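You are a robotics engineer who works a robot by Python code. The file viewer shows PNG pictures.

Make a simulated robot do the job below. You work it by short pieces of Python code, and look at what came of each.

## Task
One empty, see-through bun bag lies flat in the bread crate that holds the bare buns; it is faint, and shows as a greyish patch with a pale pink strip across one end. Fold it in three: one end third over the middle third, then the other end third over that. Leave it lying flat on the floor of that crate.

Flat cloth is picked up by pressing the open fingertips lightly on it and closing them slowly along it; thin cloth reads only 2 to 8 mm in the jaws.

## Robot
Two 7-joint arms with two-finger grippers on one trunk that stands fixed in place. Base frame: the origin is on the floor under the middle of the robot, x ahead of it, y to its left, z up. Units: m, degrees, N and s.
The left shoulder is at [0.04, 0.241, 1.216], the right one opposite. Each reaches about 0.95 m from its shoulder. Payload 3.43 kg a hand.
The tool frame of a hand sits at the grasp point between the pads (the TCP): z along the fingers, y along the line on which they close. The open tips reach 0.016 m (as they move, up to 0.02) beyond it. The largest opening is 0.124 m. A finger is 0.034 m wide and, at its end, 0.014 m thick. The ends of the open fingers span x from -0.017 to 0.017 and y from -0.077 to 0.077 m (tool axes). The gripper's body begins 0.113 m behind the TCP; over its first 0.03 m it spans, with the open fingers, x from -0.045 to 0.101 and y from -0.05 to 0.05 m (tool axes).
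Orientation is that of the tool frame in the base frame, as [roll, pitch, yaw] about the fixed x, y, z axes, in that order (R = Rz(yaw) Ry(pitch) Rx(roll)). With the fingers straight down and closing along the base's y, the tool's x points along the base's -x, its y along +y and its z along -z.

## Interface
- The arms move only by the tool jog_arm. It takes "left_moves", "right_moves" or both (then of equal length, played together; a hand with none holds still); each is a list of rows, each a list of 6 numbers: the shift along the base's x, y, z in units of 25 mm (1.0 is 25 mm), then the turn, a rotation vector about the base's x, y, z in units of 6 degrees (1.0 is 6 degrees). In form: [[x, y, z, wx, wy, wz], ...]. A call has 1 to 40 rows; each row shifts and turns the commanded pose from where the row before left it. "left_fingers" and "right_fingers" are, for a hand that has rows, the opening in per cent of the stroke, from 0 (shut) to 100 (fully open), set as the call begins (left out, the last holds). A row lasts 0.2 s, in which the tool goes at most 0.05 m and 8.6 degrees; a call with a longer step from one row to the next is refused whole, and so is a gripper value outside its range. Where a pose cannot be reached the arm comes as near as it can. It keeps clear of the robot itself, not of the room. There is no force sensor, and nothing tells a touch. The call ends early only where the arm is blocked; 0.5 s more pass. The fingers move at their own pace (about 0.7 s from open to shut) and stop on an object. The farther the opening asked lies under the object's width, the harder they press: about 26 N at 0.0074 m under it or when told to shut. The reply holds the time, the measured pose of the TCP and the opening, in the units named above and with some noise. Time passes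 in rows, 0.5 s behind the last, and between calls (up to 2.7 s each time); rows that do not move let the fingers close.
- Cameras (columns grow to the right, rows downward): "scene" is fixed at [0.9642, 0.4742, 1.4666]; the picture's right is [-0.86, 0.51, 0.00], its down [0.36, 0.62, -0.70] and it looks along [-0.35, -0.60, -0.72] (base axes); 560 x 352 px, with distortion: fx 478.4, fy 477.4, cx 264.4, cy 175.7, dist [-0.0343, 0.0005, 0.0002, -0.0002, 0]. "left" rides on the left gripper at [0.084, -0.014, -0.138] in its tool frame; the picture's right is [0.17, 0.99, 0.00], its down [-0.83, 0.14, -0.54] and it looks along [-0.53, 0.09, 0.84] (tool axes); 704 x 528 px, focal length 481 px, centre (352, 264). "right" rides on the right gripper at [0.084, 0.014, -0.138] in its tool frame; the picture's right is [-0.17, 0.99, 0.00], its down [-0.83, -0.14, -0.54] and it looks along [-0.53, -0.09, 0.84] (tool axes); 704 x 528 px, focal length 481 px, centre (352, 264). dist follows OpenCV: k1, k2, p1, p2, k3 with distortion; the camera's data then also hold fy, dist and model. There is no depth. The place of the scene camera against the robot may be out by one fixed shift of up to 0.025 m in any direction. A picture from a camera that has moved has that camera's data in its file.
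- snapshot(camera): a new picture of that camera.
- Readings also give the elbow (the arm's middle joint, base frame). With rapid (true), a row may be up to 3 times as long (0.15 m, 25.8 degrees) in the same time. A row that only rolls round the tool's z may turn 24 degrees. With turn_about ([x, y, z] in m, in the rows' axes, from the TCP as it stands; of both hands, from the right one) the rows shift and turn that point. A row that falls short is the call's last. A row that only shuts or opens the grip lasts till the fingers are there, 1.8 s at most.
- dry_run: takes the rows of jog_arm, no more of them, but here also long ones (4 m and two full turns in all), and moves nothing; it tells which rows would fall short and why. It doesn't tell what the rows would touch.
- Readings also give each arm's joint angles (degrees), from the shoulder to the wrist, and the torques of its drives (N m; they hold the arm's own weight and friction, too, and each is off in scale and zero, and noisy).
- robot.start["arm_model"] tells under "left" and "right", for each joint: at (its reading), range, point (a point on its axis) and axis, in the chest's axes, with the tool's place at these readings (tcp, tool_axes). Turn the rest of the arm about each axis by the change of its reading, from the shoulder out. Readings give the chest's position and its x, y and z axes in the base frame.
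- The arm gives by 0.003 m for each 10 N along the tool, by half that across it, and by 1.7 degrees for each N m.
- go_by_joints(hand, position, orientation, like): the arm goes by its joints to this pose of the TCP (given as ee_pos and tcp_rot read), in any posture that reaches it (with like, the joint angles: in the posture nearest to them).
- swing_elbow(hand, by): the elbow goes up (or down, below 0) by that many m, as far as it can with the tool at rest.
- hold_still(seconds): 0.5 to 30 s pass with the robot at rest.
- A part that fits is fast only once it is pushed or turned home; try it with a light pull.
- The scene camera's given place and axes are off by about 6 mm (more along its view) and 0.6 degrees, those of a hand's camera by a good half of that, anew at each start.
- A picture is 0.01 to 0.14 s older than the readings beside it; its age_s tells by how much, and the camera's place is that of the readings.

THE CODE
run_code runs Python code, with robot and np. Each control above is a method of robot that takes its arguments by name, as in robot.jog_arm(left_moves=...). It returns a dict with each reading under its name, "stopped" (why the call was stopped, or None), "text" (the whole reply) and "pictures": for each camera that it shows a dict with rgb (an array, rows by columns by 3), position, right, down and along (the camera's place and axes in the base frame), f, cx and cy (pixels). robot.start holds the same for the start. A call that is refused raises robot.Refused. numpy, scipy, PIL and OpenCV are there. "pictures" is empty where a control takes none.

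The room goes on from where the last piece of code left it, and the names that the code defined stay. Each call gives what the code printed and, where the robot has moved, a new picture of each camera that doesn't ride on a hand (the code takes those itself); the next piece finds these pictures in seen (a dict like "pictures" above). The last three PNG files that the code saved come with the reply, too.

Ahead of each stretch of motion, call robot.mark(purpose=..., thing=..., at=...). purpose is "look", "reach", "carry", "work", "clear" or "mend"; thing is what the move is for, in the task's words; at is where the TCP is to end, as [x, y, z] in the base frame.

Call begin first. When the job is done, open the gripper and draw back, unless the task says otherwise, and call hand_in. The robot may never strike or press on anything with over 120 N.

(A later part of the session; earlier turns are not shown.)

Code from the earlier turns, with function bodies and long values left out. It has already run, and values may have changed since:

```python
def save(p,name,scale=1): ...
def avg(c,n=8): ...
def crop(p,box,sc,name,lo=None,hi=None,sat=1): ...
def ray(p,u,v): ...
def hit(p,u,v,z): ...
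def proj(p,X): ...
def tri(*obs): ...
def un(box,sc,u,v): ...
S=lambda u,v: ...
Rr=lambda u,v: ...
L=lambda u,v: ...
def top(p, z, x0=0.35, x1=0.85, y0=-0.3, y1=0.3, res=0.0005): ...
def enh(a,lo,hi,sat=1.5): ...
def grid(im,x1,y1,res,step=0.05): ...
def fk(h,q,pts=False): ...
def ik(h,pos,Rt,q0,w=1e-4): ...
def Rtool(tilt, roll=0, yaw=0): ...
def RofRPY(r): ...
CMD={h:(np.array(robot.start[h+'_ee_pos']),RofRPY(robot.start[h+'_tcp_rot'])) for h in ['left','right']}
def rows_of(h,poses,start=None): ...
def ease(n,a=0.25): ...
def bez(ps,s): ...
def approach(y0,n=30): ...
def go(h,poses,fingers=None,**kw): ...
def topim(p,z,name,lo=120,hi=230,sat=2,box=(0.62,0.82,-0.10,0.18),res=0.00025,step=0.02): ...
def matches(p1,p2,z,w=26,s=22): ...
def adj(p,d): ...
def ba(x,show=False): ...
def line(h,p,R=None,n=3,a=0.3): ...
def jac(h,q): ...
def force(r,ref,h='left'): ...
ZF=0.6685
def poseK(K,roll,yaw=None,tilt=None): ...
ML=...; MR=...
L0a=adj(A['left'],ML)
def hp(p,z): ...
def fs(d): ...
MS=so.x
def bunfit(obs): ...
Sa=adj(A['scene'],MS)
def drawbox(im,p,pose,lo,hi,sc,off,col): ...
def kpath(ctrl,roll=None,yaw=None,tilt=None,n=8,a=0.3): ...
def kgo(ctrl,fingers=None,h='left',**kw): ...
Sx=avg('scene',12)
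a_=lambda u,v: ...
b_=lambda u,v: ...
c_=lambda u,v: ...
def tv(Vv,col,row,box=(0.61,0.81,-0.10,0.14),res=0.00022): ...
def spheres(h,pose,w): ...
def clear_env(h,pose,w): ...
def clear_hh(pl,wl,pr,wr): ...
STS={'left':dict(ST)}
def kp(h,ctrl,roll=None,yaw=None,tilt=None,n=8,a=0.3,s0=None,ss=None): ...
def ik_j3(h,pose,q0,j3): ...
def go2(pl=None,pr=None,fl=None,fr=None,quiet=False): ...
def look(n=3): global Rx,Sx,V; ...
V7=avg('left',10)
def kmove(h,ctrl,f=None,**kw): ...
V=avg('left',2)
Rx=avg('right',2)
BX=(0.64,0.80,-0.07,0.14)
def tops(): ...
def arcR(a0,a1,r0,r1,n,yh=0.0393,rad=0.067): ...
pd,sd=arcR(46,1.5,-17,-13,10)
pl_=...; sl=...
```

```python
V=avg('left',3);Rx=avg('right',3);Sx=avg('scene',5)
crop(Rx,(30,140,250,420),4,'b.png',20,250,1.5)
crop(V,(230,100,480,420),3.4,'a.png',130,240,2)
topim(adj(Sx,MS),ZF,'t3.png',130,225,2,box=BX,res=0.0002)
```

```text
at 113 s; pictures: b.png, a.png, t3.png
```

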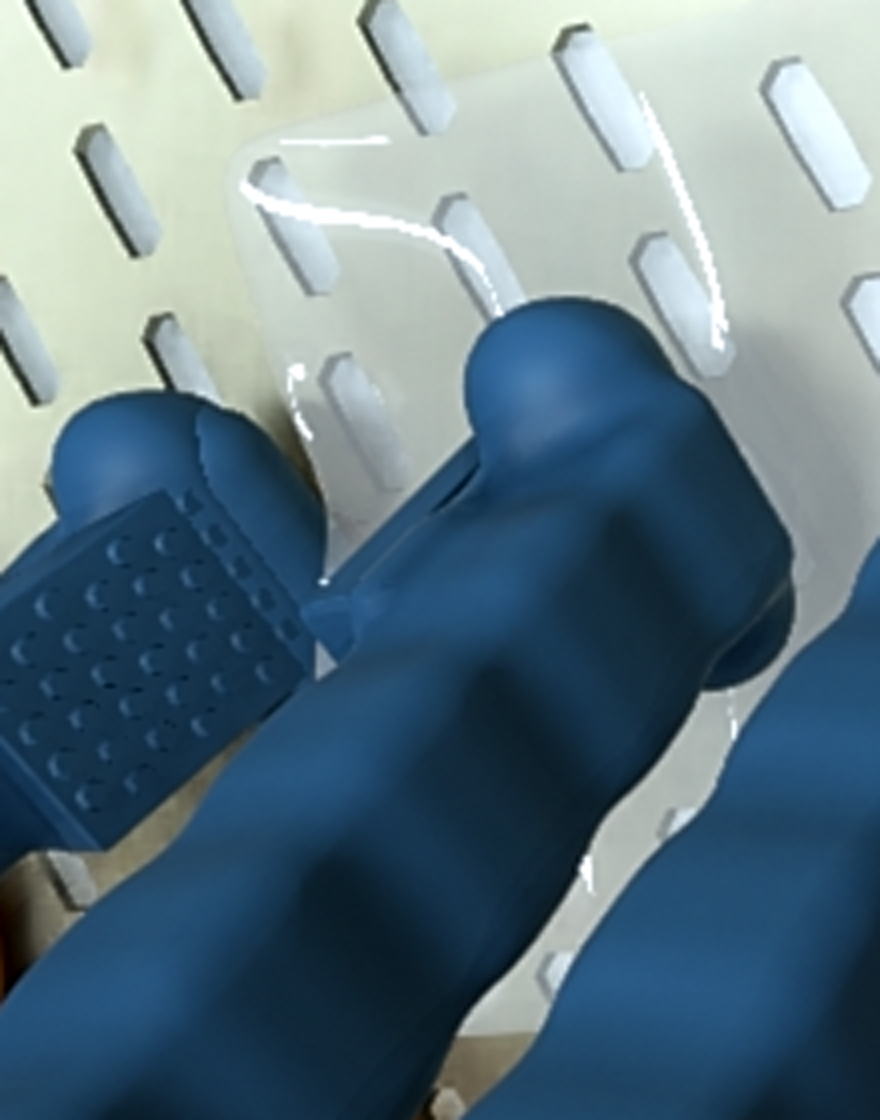

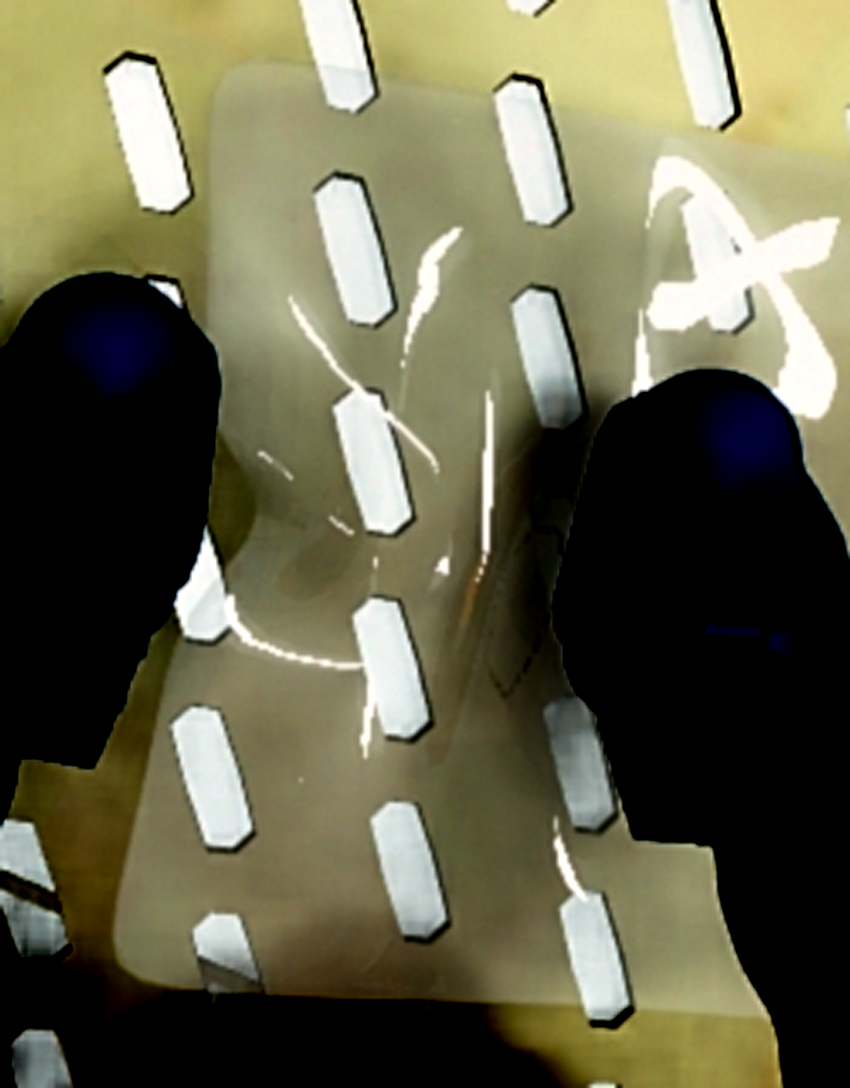

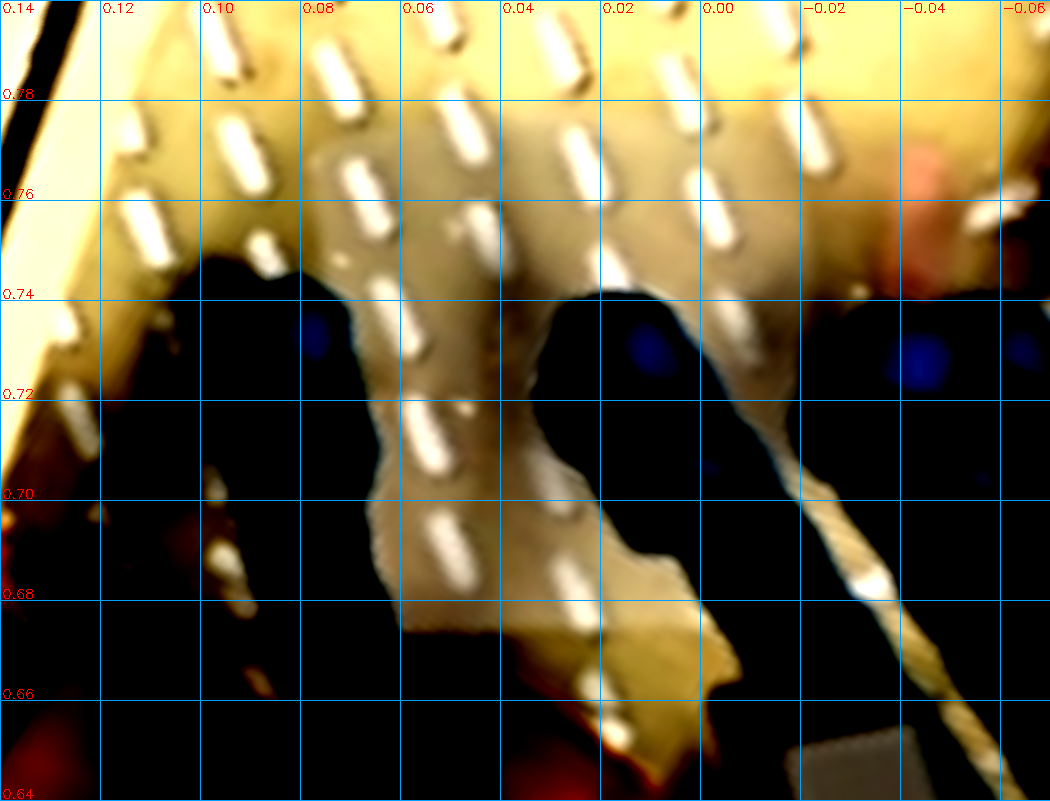

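```python
pl_,sl=kp('left',[[0.7235,0.068,0.684],[0.7235,0.067,0.690]],roll=20,n=5)
pr_,sr=kp('right',[[0.723,-0.028,0.692]],roll=-22,n=5)
pr_=[CMD['right']]*2+pr_
print(clear_env('left',pl_[-1],0.054),clear_env('right',pr_[-1],0),clear_hh(pl_[-1],0.054,pr_[-1],0))
robot.mark(purpose='mend',thing='catch the far end third of the bun bag from below',at=np.round(pl_[-1][0],4).tolist())
r=go2(pl_,pr_,fl=44); STS['left']=sl;STS['right']=sr
look(1); tops()
print(adj(V,ML)['position'],adj(Rx,MR)['position'])
```

```text
(24, 30, np.float64(3.0)) (23, 104, np.float64(13.9)) 37
t 114.9 stopped None
  left K [0.7239 0.0679 0.6917] err [0.5 0.8 1.7] rot [0.4 0.3 0.2] open 0.0545 q [54, 16, -75, 55, 63, -44, -120] F [ 0.4  0.2 -1.4]
  right K [ 0.7247 -0.0264  0.69  ] err [ 1.7  1.7 -2. ] rot [-0.2  0.2 -0.2] open 0.0013 q [57, 12, -81, 51, -136, 40, 42] F [ 2.7  1.3 -3.5]
[0.73159269 0.13991958 0.85287079] [ 0.73156115 -0.10697934  0.849165  ]
at 116 s; pictures: scene, r.png, t1.png, t2.png
```

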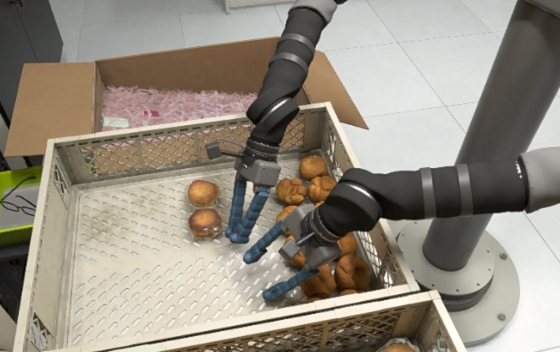

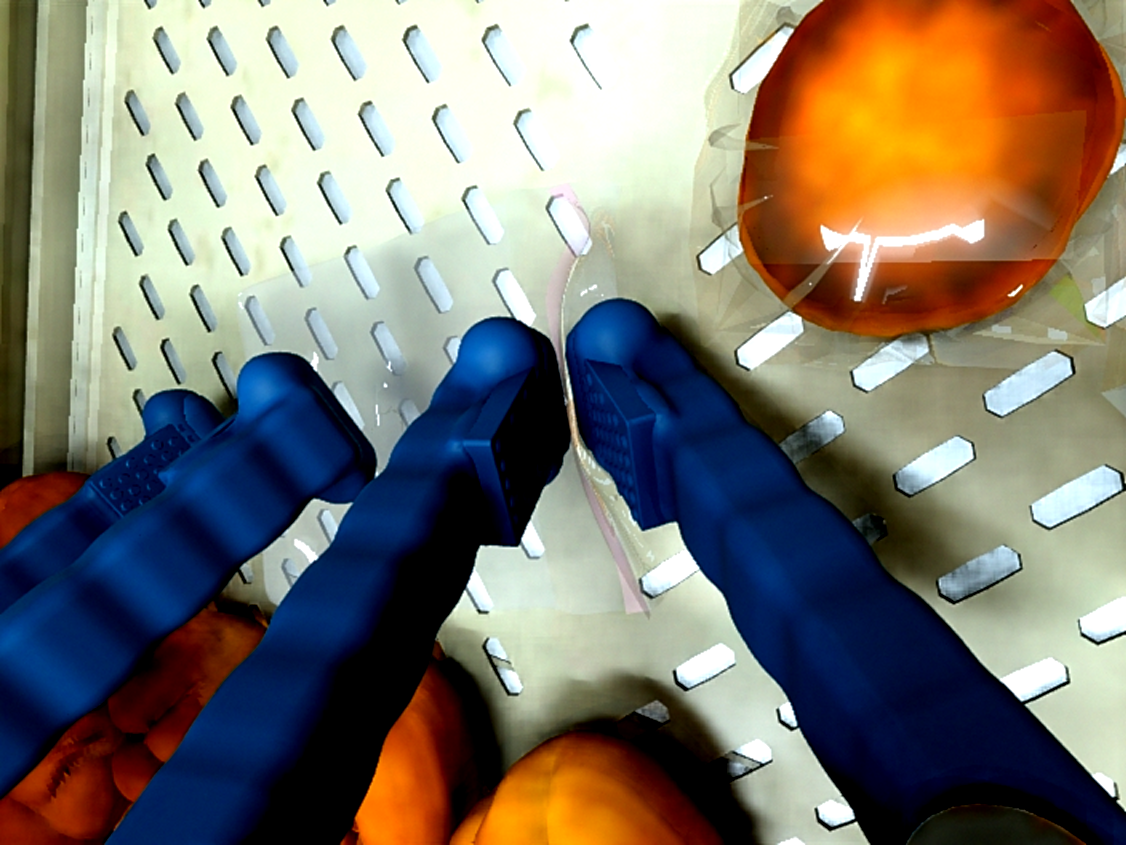

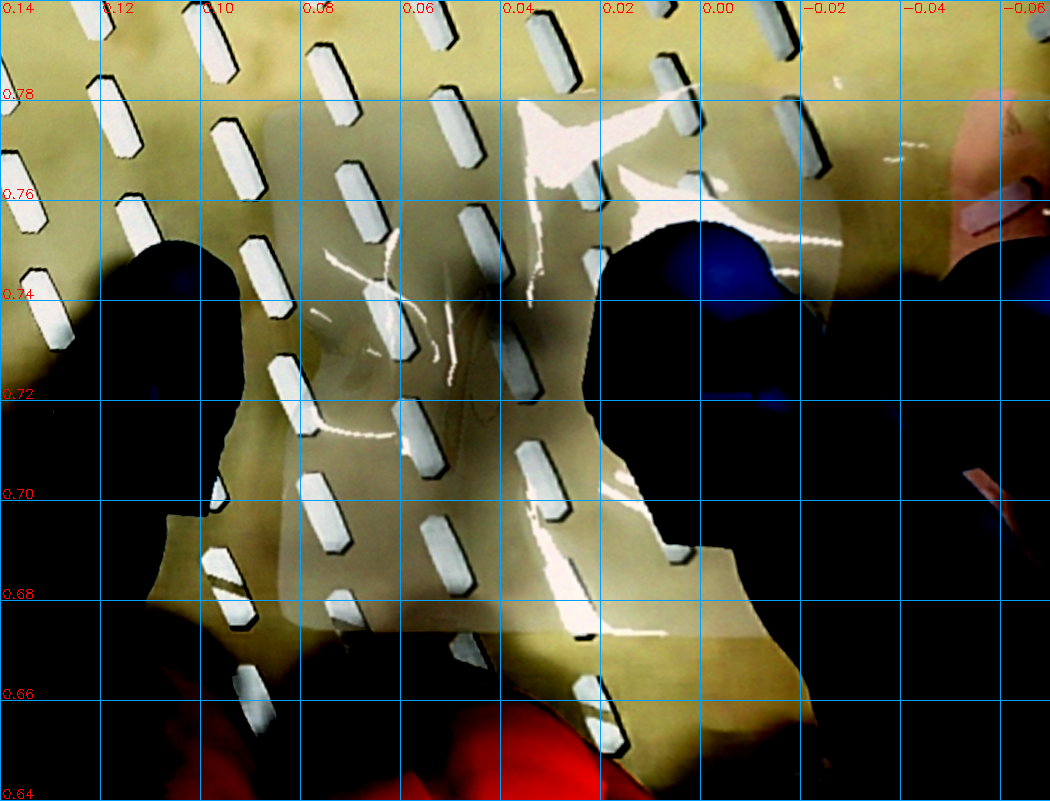

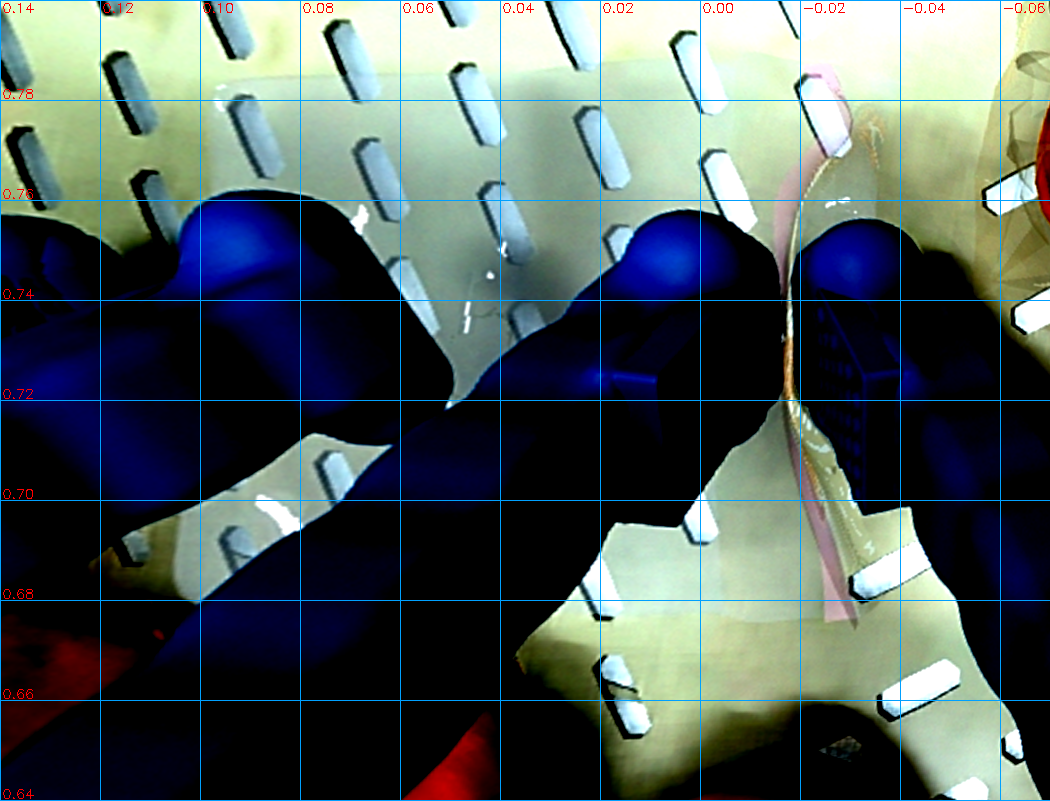

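```python
pr_,sr=kp('right',[[0.723,-0.029,0.678]],roll=-9,n=7)
pl_,sl=kp('left',[[0.7235,0.083,0.697],[0.724,0.0845,0.690],[0.724,0.0845,0.675]],roll=-1.5,n=9)
pr_+= [pr_[-1]]*2
print([clear_hh(a,0.046,b,0) for a,b in zip(pl_,pr_)],[clear_env('left',a,0.046) for a in pl_[::2]])
robot.mark(purpose='mend',thing='press the dent out of the bun bag and hold it down',at=np.round(pl_[-1][0],4).tolist())
r=go2(pl_,pr_,fl=36); STS['left']=sl;STS['right']=sr
look(1); tops()
```

```text
[42, 45, 48, 49, 48, 38, 31, 28, 27] [(25, 31, np.float64(5.3)), (28, 40, np.float64(10.1)), (25, 53, np.float64(10.3)), (24, 53, np.float64(4.7)), (24, 52, np.float64(-0.6))]
t 119.0 stopped None
  left K [0.7259 0.0846 0.6775] err [1.9 0.2 2.5] rot [-0.3  0.1  0.1] open 0.0444 q [57, 9, -81, 49, 52, -60, -109] F [1.3 0.4 3.1]
  right K [ 0.7245 -0.0301  0.6783] err [ 1.5 -1.1  0.3] rot [-0.1  0.1  0.1] open 0.0013 q [60, 7, -88, 46, -147, 49, 46] F [ 0.4  0.2 -0.8]
at 121 s; pictures: scene, r.png, t1.png, t2.png
```

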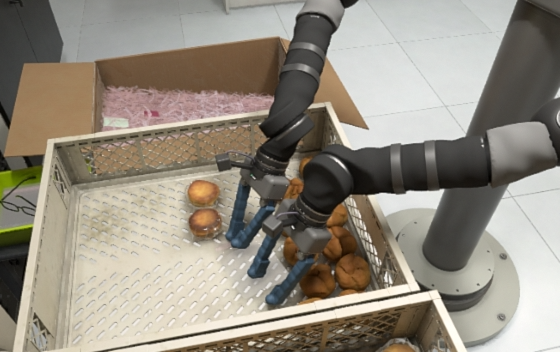

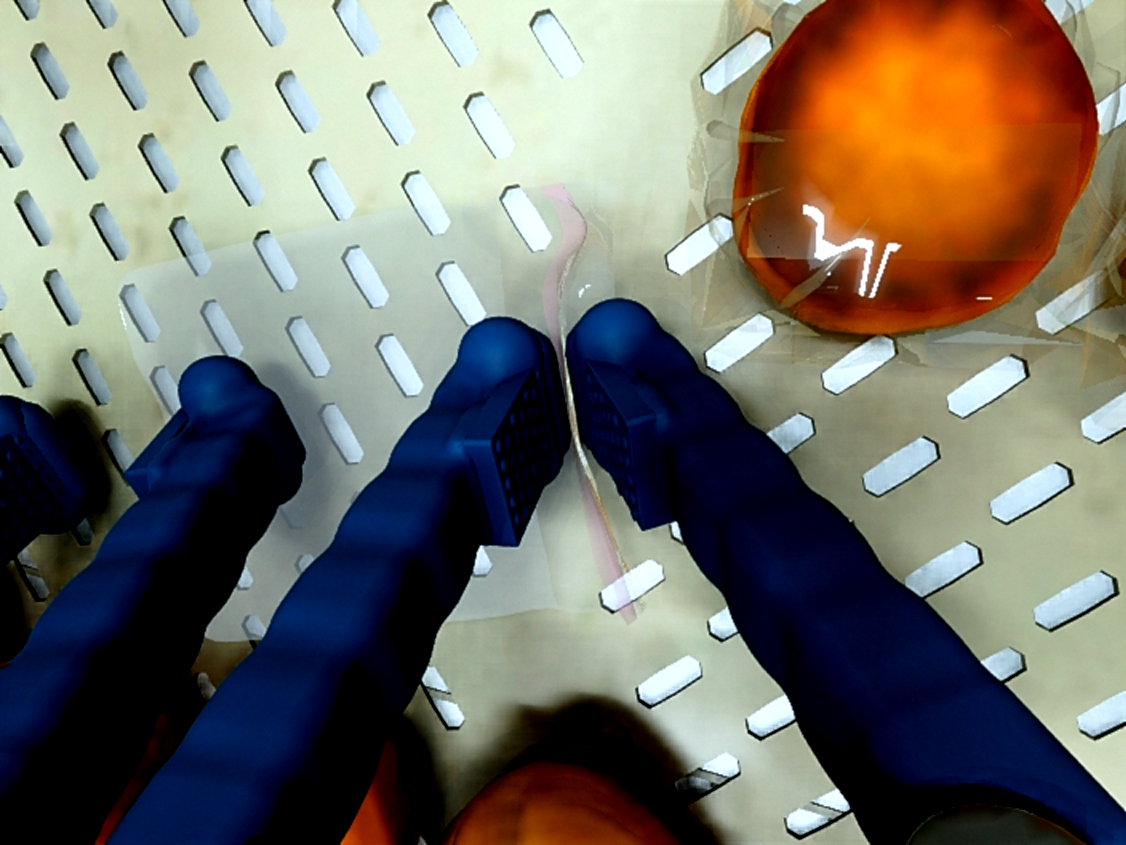

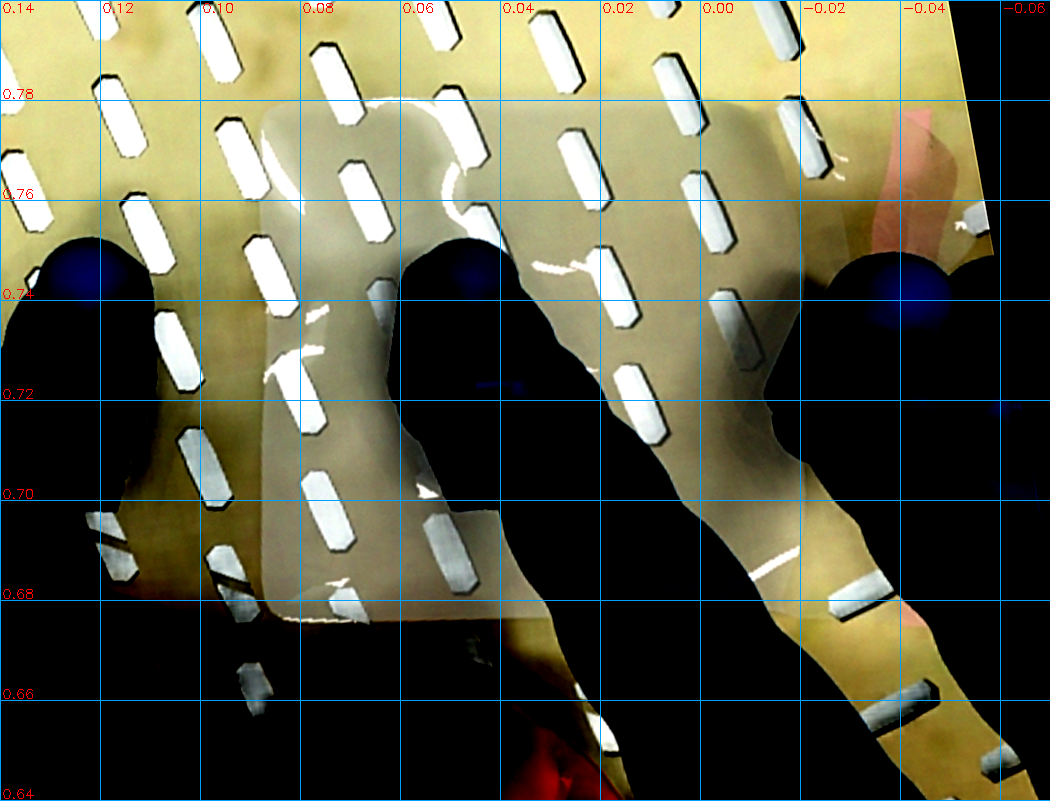

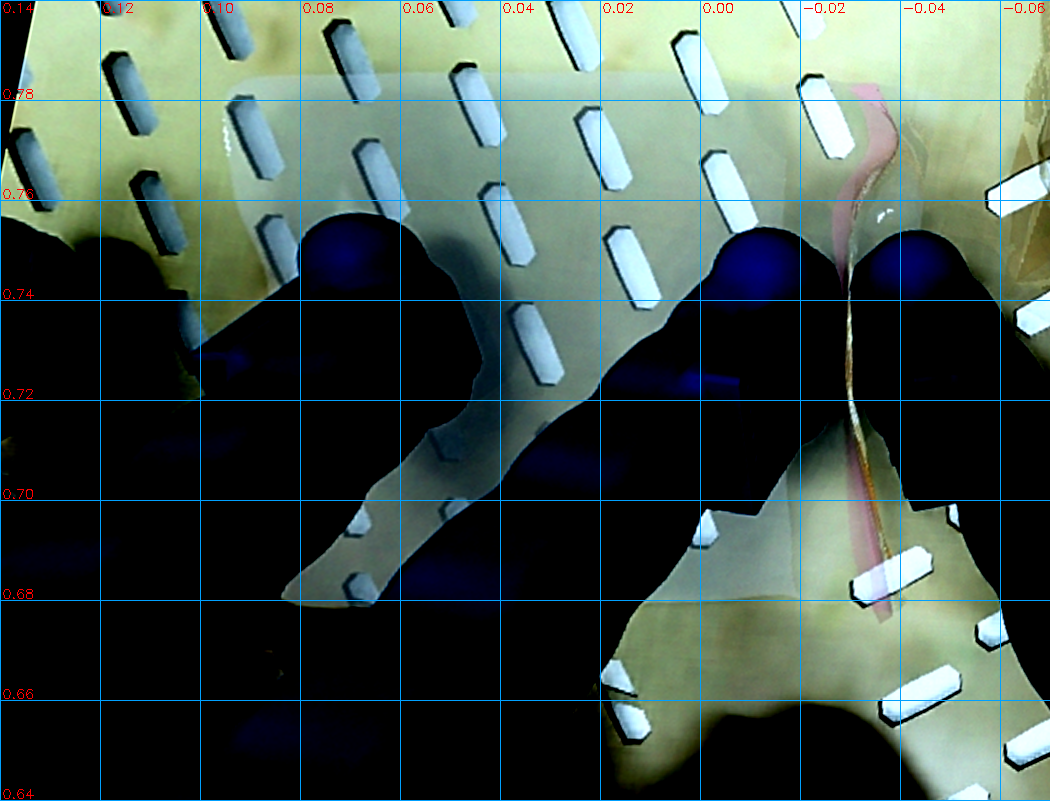

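```python
pu,su=arcR(0,60,-9,-18,11,yh=0.051,rad=0.079)
cl=[clear_hh(CMD['left'],0.045,b,0.0) for b in pu]; print(su,cl)
if min(cl)>=6:
    robot.mark(purpose='work',thing='bend up the far lip of the bun bag',at=np.round(pu[-1][0],4).tolist())
    r=go2(None,pu); STS['right']=su
    look(1); topim(adj(V,ML),ZF,'t1.png',130,240,2,box=BX,res=0.0002)
```

```text
{'K': array([0.72130265, 0.00871885, 0.74597552]), 'roll': -18, 'yaw': 0.0, 'tilt': 31.0} [27, 28, 29, 28, 27, 25, 23, 19, 15, 13, 12]
t 123.5 stopped None
  left K [0.7244 0.0839 0.6779] err [ 0.4 -0.5  2.9] rot [-0.4  0.1  0.2] open 0.0447 q [57, 9, -81, 49, 52, -60, -109] F [ 1.3 -1.6  2.6]
  right K [0.7206 0.0106 0.7444] err [-0.7  1.9 -1.5] rot [-0.   0.1 -0. ] open 0.0013 q [62, 11, -84, 58, -145, 52, 49] F [ 3.4  2.6 -7.1]
at 125 s; pictures: scene, l.png, r.png, t1.png
```

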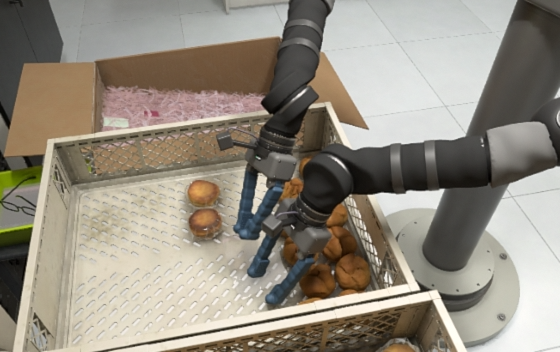

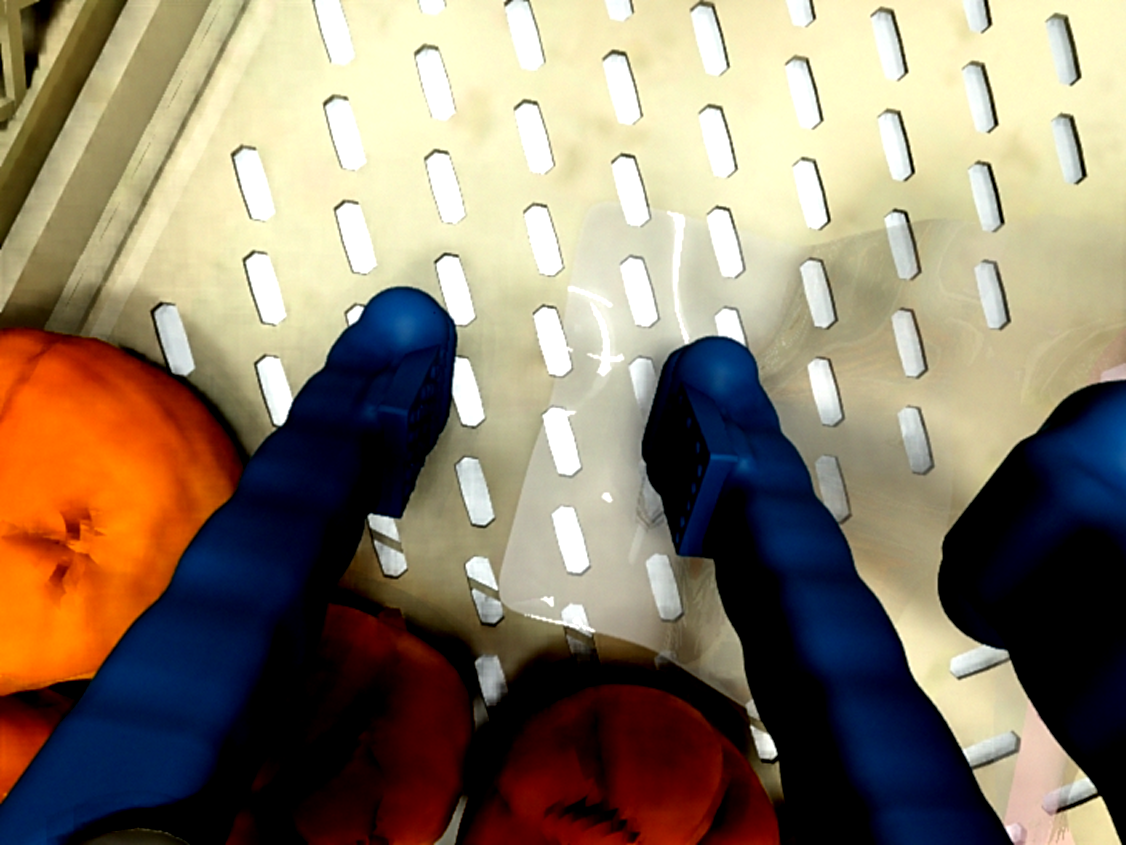

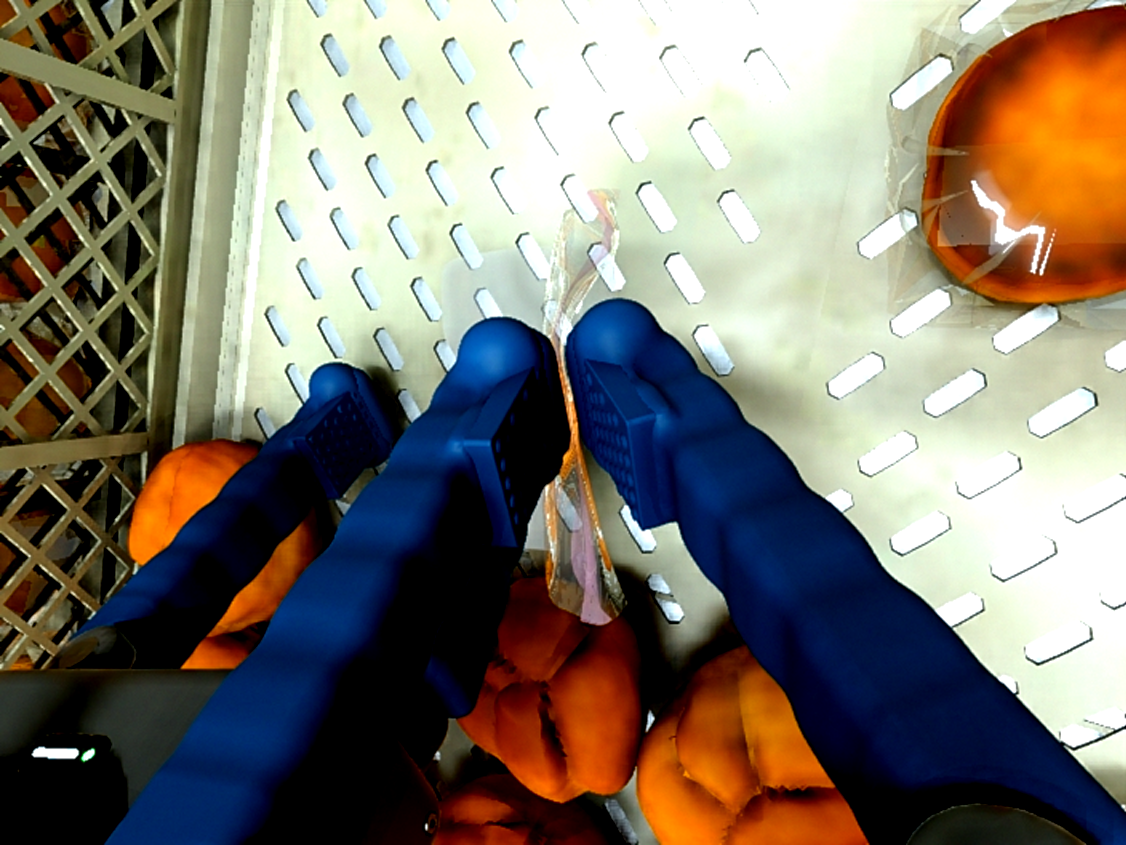

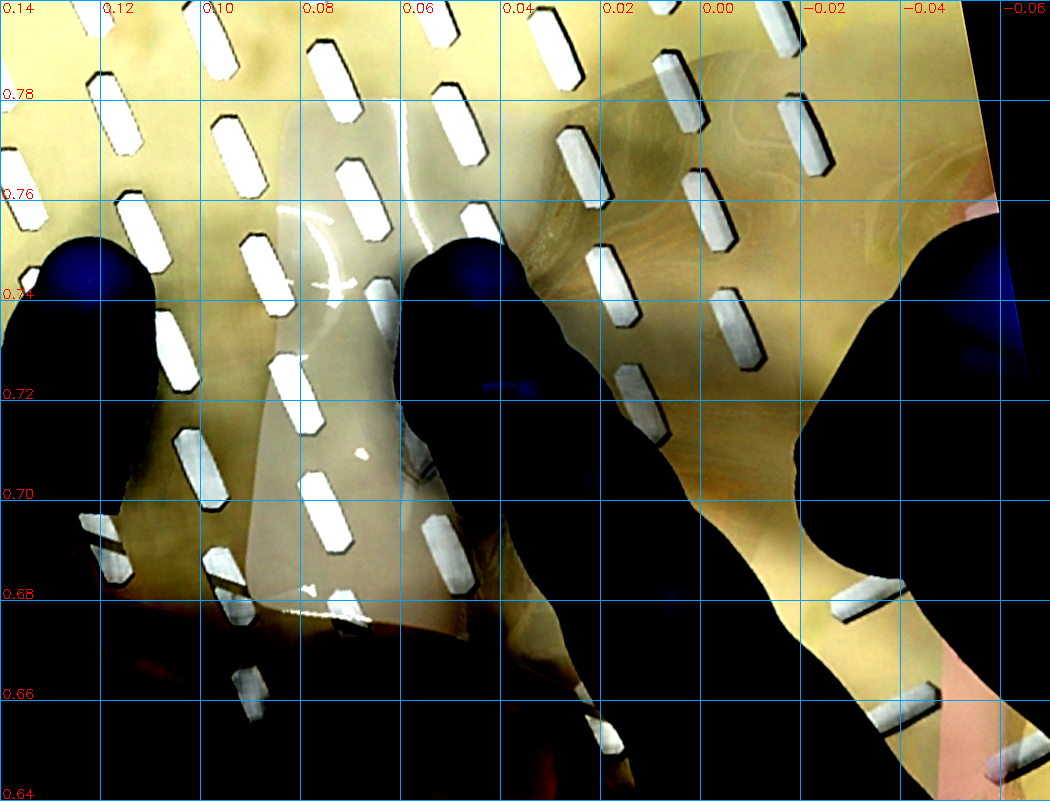

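```python
pd,sd=arcR(60,1,-18,-12,12,yh=0.051,rad=0.0795)
pl_,sl=kp('left',[[0.724,0.088,0.692],[0.724,0.076,0.693],[0.724,0.068,0.686]],roll=3,yaw=0,n=12,ss=np.linspace(0.12,1,12))
cl=[clear_hh(a,0.045,b,0.0) for a,b in zip(pl_,pd)]; print(cl)
if min(cl)>=6:
    robot.mark(purpose='work',thing='raise the far lip of the bun bag',at=np.round(pd[-1][0],4).tolist())
    r=go2(pl_,pd); STS['left']=sl;STS['right']=sd
    look(1); tops(); print(adj(V,ML)['position'],adj(Rx,MR)['position'])
```

```text
[14, 16, 19, 23, 27, 30, 32, 33, 31, 29, 28, 26]
t 128.2 stopped None
  left K [0.7238 0.0688 0.686 ] err [-0.2  0.7  0. ] rot [ 0.3 -0.   0.2] open 0.0444 q [57, 10, -80, 51, 53, -59, -109] F [-0.8  0.9  2. ]
  right K [ 0.7225 -0.0294  0.6779] err [-0.5  1.  -1.3] rot [-0.1  0.3  0.1] open 0.0013 q [59, 8, -86, 47, -145, 47, 45] F [-0.2 -0.5 -0.3]
[0.73039151 0.09220362 0.86141757] [ 0.73086921 -0.08079856  0.84872681]
at 130 s; pictures: scene, r.png, t1.png, t2.png
```

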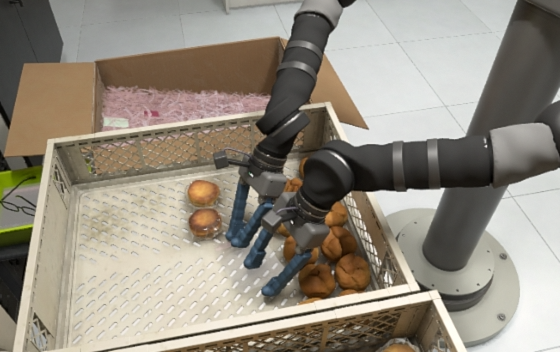

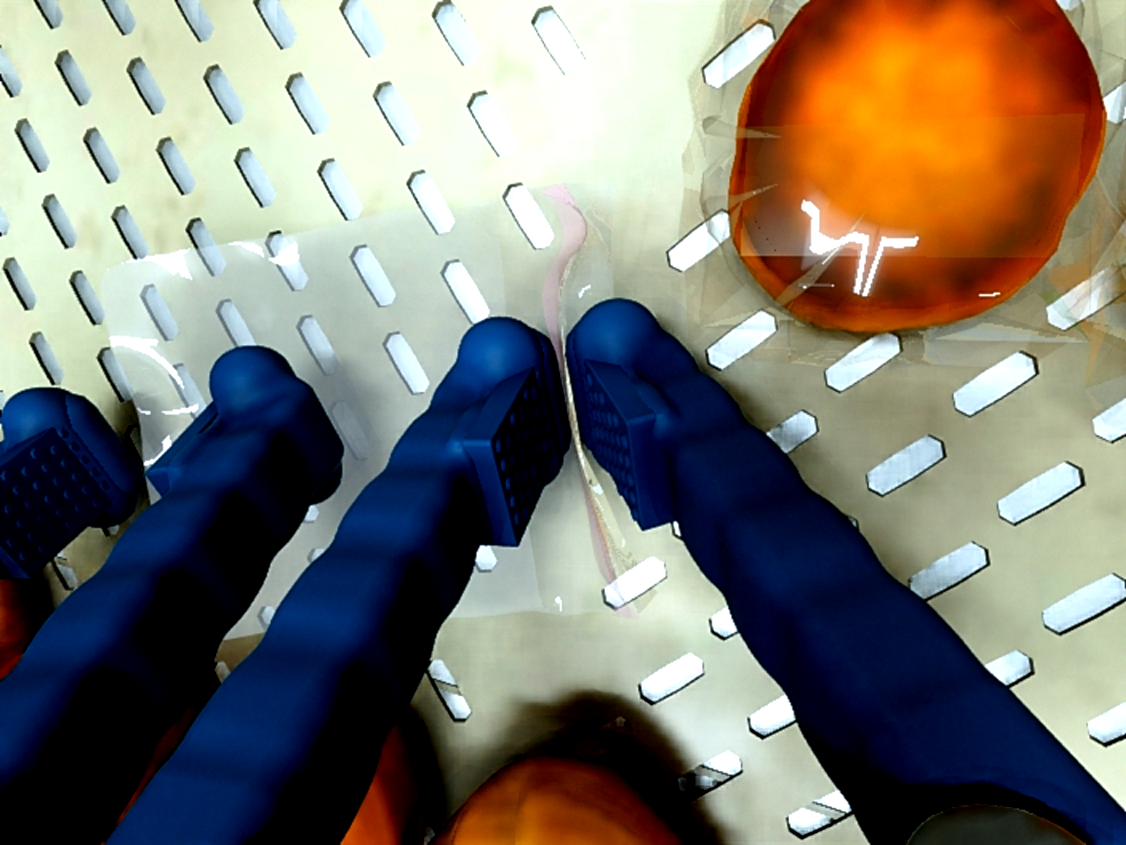

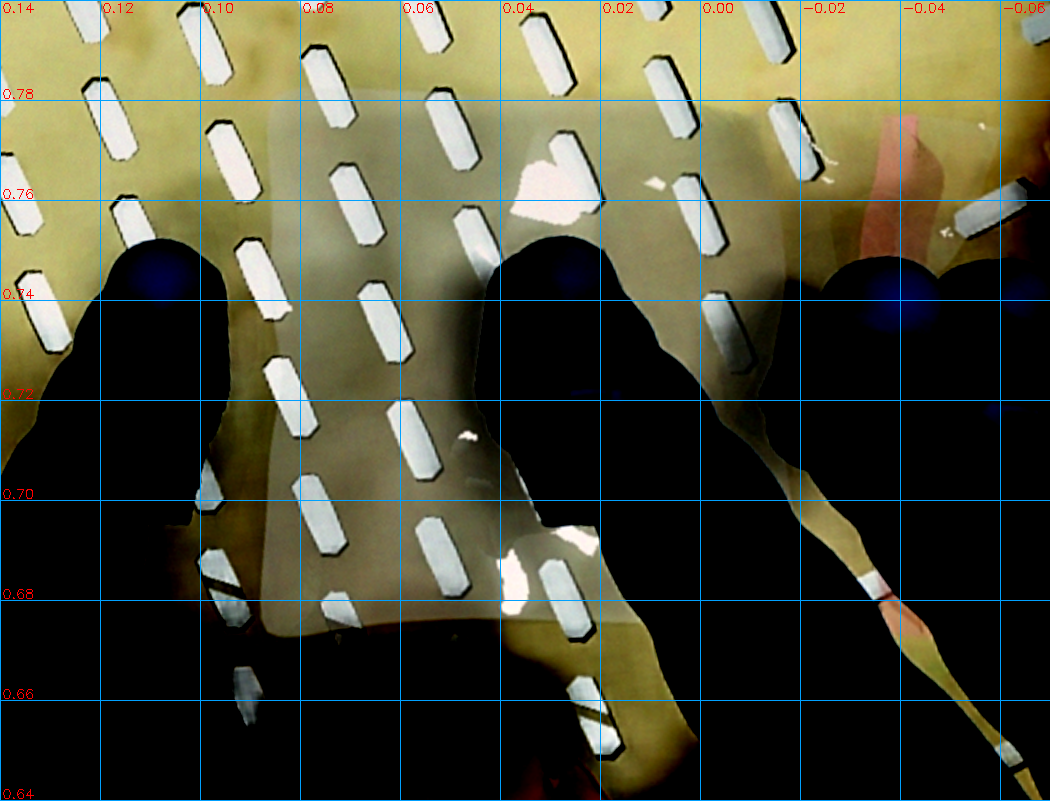

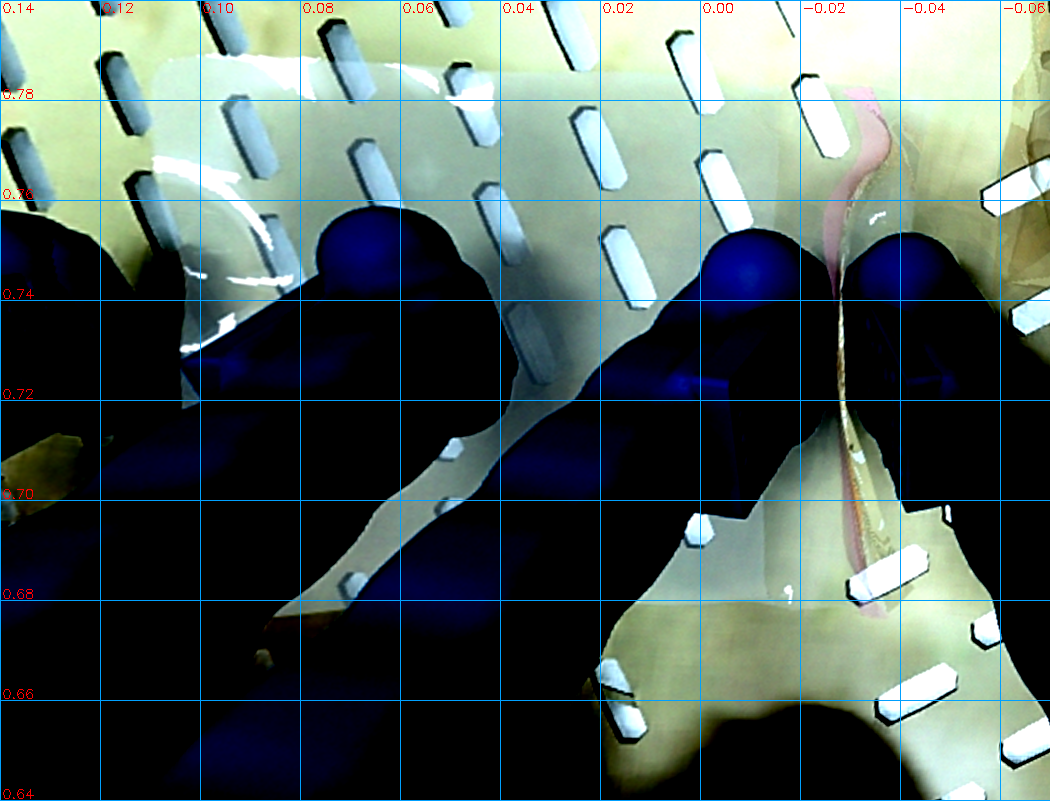

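```python
def KfromC(x,y,h,w,roll,side=+1):
    # rear tip centre of the finger on 'side' (+1: +y finger) at (y, h above floor)
    a=np.radians(roll); d=w/2+0.0075
    ext=0.002*min(1,w/0.04)-0.0008*(1-min(1,w/0.04))
    return np.array([x,y-side*d*np.cos(a),ZF+h+ext+side*d*np.sin(a)])
w=0.0444
K1=KfromC(0.724,0.098,0.0088,w,28)
p1,s1=kp('left',[K1+[0,0.002,0.002],K1],roll=28,tilt=24,n=6)
p2,s2=kp('left',[KfromC(0.724,0.086,0.007,w,28),KfromC(0.724,0.086,0.017,w,28),KfromC(0.724,0.073,0.024,w,28)],n=8,s0=s1)
print([clear_env('left',a,w) for a in (p1+p2)[::2]],[clear_hh(a,w,CMD['right'],0) for a in p1+p2])
print(robot.dry_run(left_moves=rows_of('left',p1+p2))['text'])
```

```text
[(32, 60, np.float64(9.9)), (31, 37, np.float64(9.4)), (27, 3, np.float64(4.9)), (26, -2, np.float64(3.6)), (30, 5, np.float64(5.3)), (35, 14, np.float64(11.8)), (40, 23, np.float64(18.2))] [31, 40, 44, 47, 48, 49, 47, 44, 40, 36, 33, 29, 25, 24]
every row is in reach
at 133 s; pictures: scene
```

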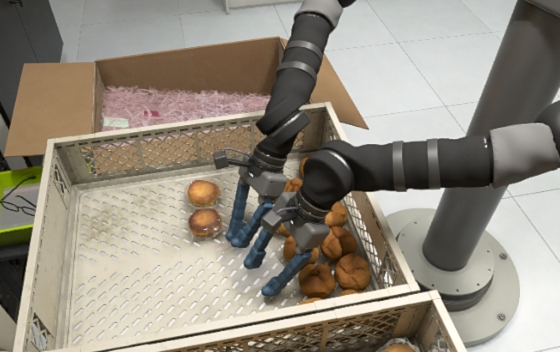

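```python
for roll in (18,20,22,25):
    for tilt in (22,25,28):
        K1=KfromC(0.724,0.097,0.0088,w,roll); ps=poseK(K1,roll,0,tilt); print(roll,tilt,clear_env('left',ps,w),end=' | ')
    print()
# check the rim line with the hand cameras
Va=adj(V7,ML)
print([np.round(hit(L0a,u,v,0.826),3) for u,v in [(389,238),(300,350),(170,522)]])
print(tri((L0a,416,231),(Sa,419,290)))
```

```text
18 22 (32, 24, np.float64(4.1)) | 18 25 (30, 28, np.float64(4.1)) | 18 28 (28, 31, np.float64(4.1)) | 
20 22 (31, 19, np.float64(4.1)) | 20 25 (29, 22, np.float64(4.1)) | 20 28 (27, 25, np.float64(4.1)) | 
22 22 (31, 13, np.float64(4.0)) | 22 25 (29, 16, np.float64(4.0)) | 22 28 (27, 19, np.float64(4.0)) | 
25 22 (29, 5, np.float64(3.9)) | 25 25 (28, 7, np.float64(3.9)) | 25 28 (26, 10, np.float64(3.9)) | 
[array([0.571, 0.256, 0.826]), array([0.688, 0.214, 0.826]), array([0.971, 0.117, 0.826])]
(array([0.57145297, 0.2772776 , 0.8077229 ]), [np.float64(0.00039123127017345156), np.float64(0.00039123127017341264)])
at 133 s; pictures: none, as the robot has not moved
```

```python
RO=22
K1=KfromC(0.724,0.097,0.0075,w,RO)
p1,s1=kp('left',[K1+[0,0.002,0.002],K1],roll=RO,tilt=25,n=6)
p2,s2=kp('left',[KfromC(0.724,0.086,0.006,w,RO),KfromC(0.724,0.086,0.017,w,RO),KfromC(0.724,0.074,0.024,w,RO)],n=8,s0=s1)
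print(min(clear_env('left',a,w)[1] for a in p1+p2),min(clear_hh(a,w,CMD['right'],0) for a in p1+p2))
robot.mark(purpose='work',thing='lift the far end third of the bun bag',at=np.round(p2[-1][0],4).tolist())
r=go2(p1+p2,None); STS['left']=s2
look(1)
```

```text
16 21
t 136.7 stopped None
  left K [0.7251 0.048  0.7063] err [1.1 1.5 0.7] rot [ 0.  -0.1  0.1] open 0.0444 q [56, 13, -71, 49, 75, -51, -129] F [ 0.9 -0.3 -2.2]
  right K [ 0.7225 -0.0295  0.678 ] err [-0.5  0.9 -1.2] rot [-0.1  0.3 -0. ] open 0.0013 q [59, 8, -86, 47, -145, 47, 45] F [ 0.7  0.3 -1.2]
at 138 s; pictures: scene, s.png, l.png, r.png
```

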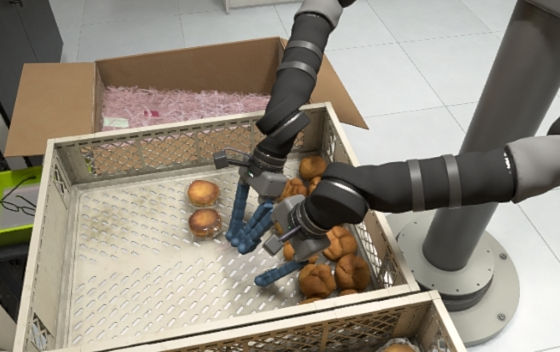

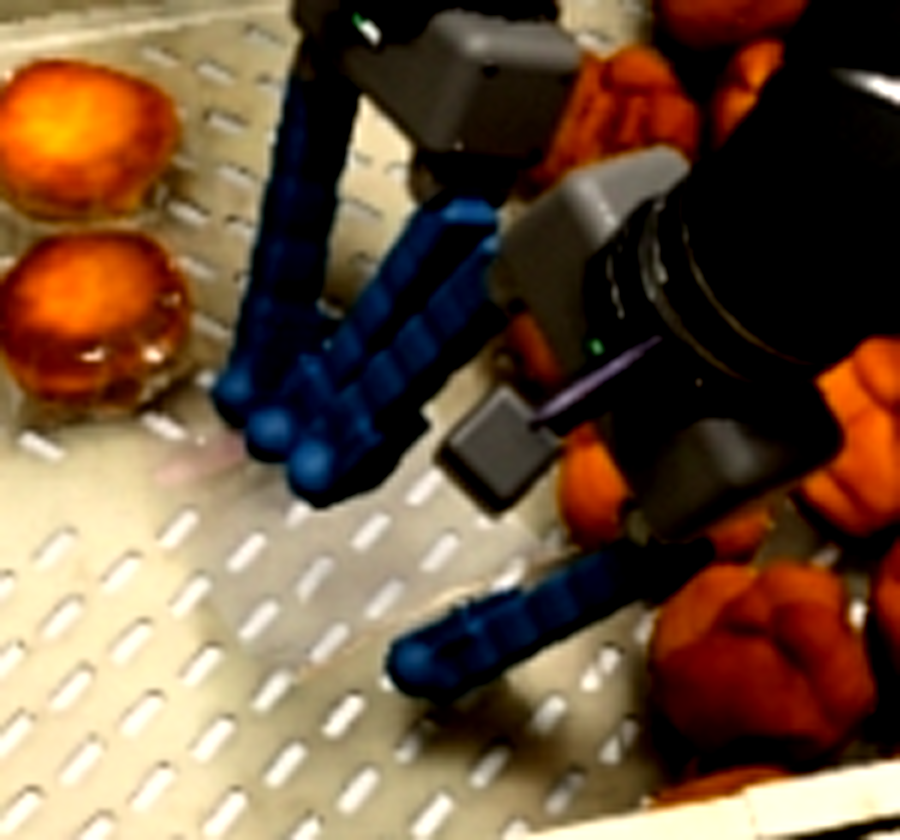

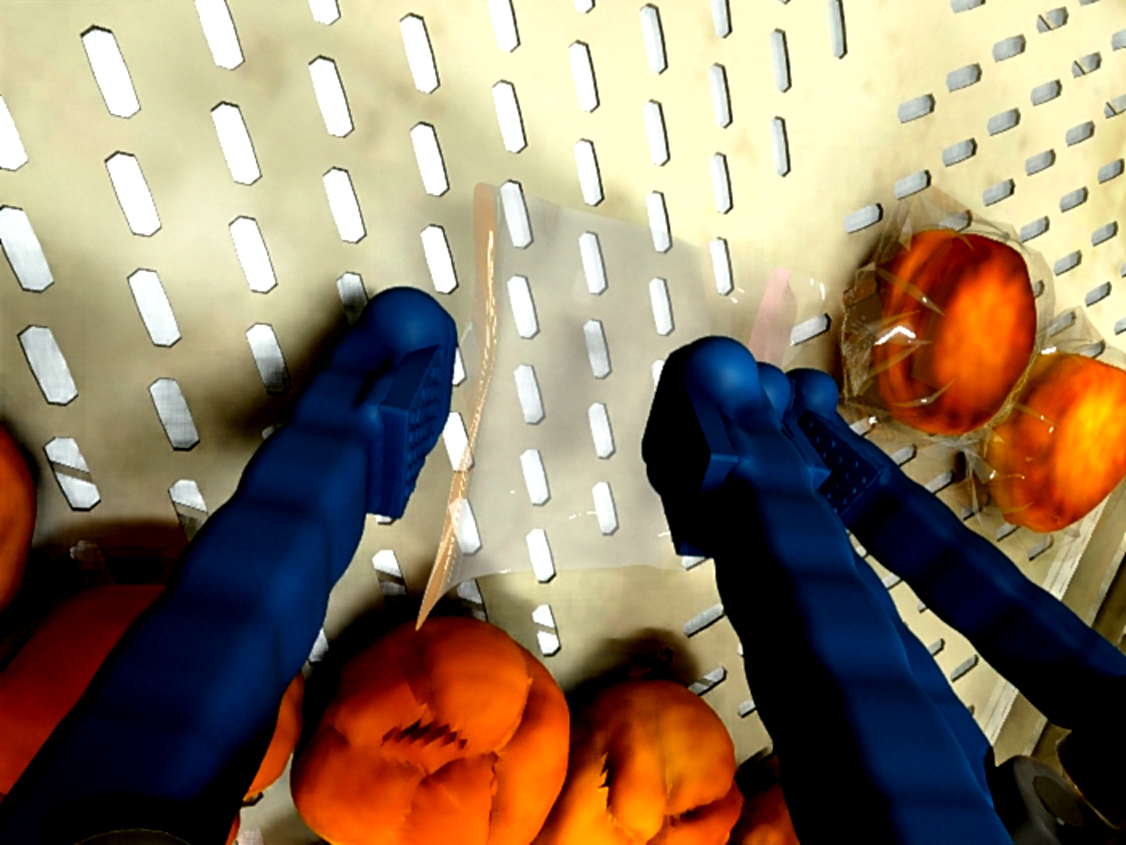

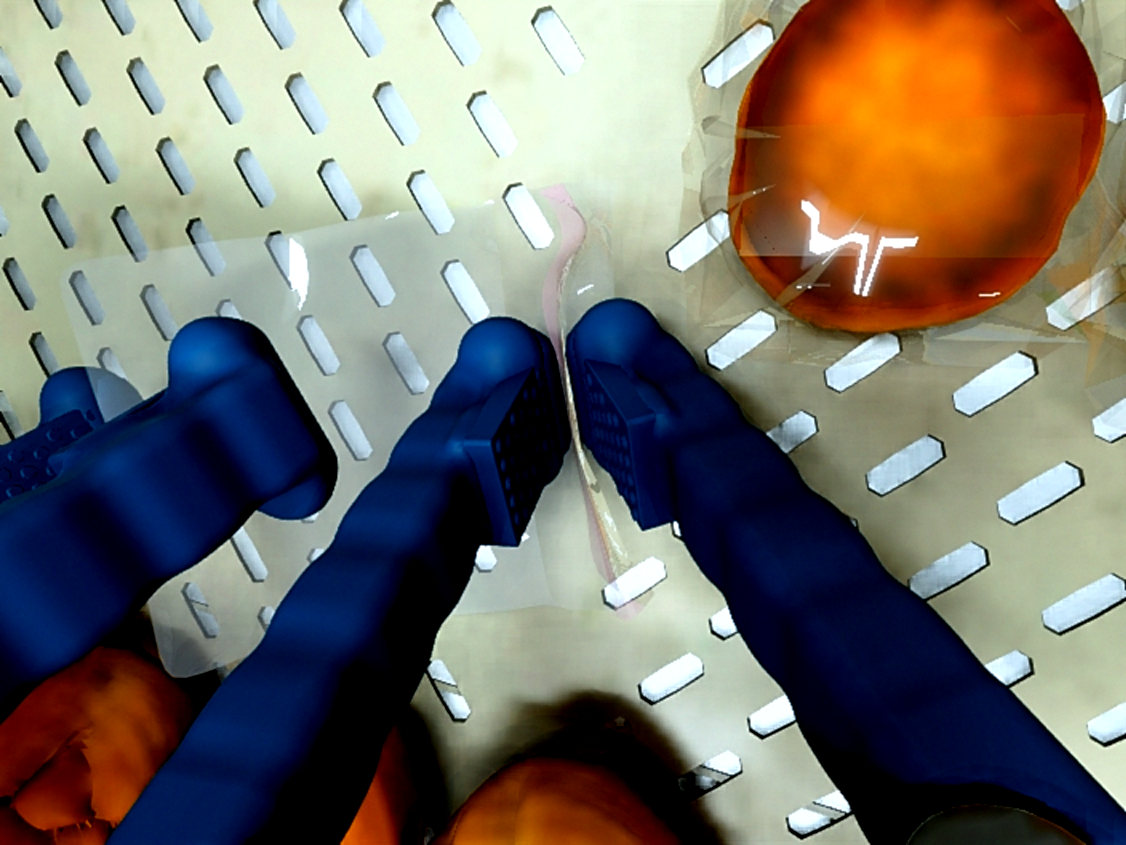

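```python
V=avg('left',3);Rx=avg('right',3);Sx=avg('scene',4)
V9,R9=adj(V,ML),adj(Rx,MR); MRx=np.array([0.004,0,0]); R9['position']=R9['position']-MRx
for n,o in [('far corner',[(V9,483/1.6,186/1.6),(R9,64/1.6,268/1.6)]),('near corner',[(V9,418/1.6,628/1.6),(R9,170/1.6,677/1.6)])]:
    X,e=tri(*o); print(n,np.round(X,4),'h',round((X[2]-ZF)*1000,1),np.round(e,4))
topim(V9,ZF,'t1.png',130,240,2,box=BX,res=0.0002); topim(R9,ZF,'t2.png',130,245,2,box=BX,res=0.0002); topim(adj(Sx,MS),ZF,'t3.png',130,225,2,box=BX,res=0.0002)
print(V9['position'],R9['position'])
```

```text
far corner [0.773  0.0743 0.7108] h 42.3 [0.0001 0.0001]
near corner [0.6747 0.0721 0.7014] h 32.9 [0.0007 0.0007]
[0.74978488 0.12619723 0.86148205] [ 0.72686907 -0.08079882  0.84872676]
at 145 s; pictures: t1.png, t2.png, t3.png
```

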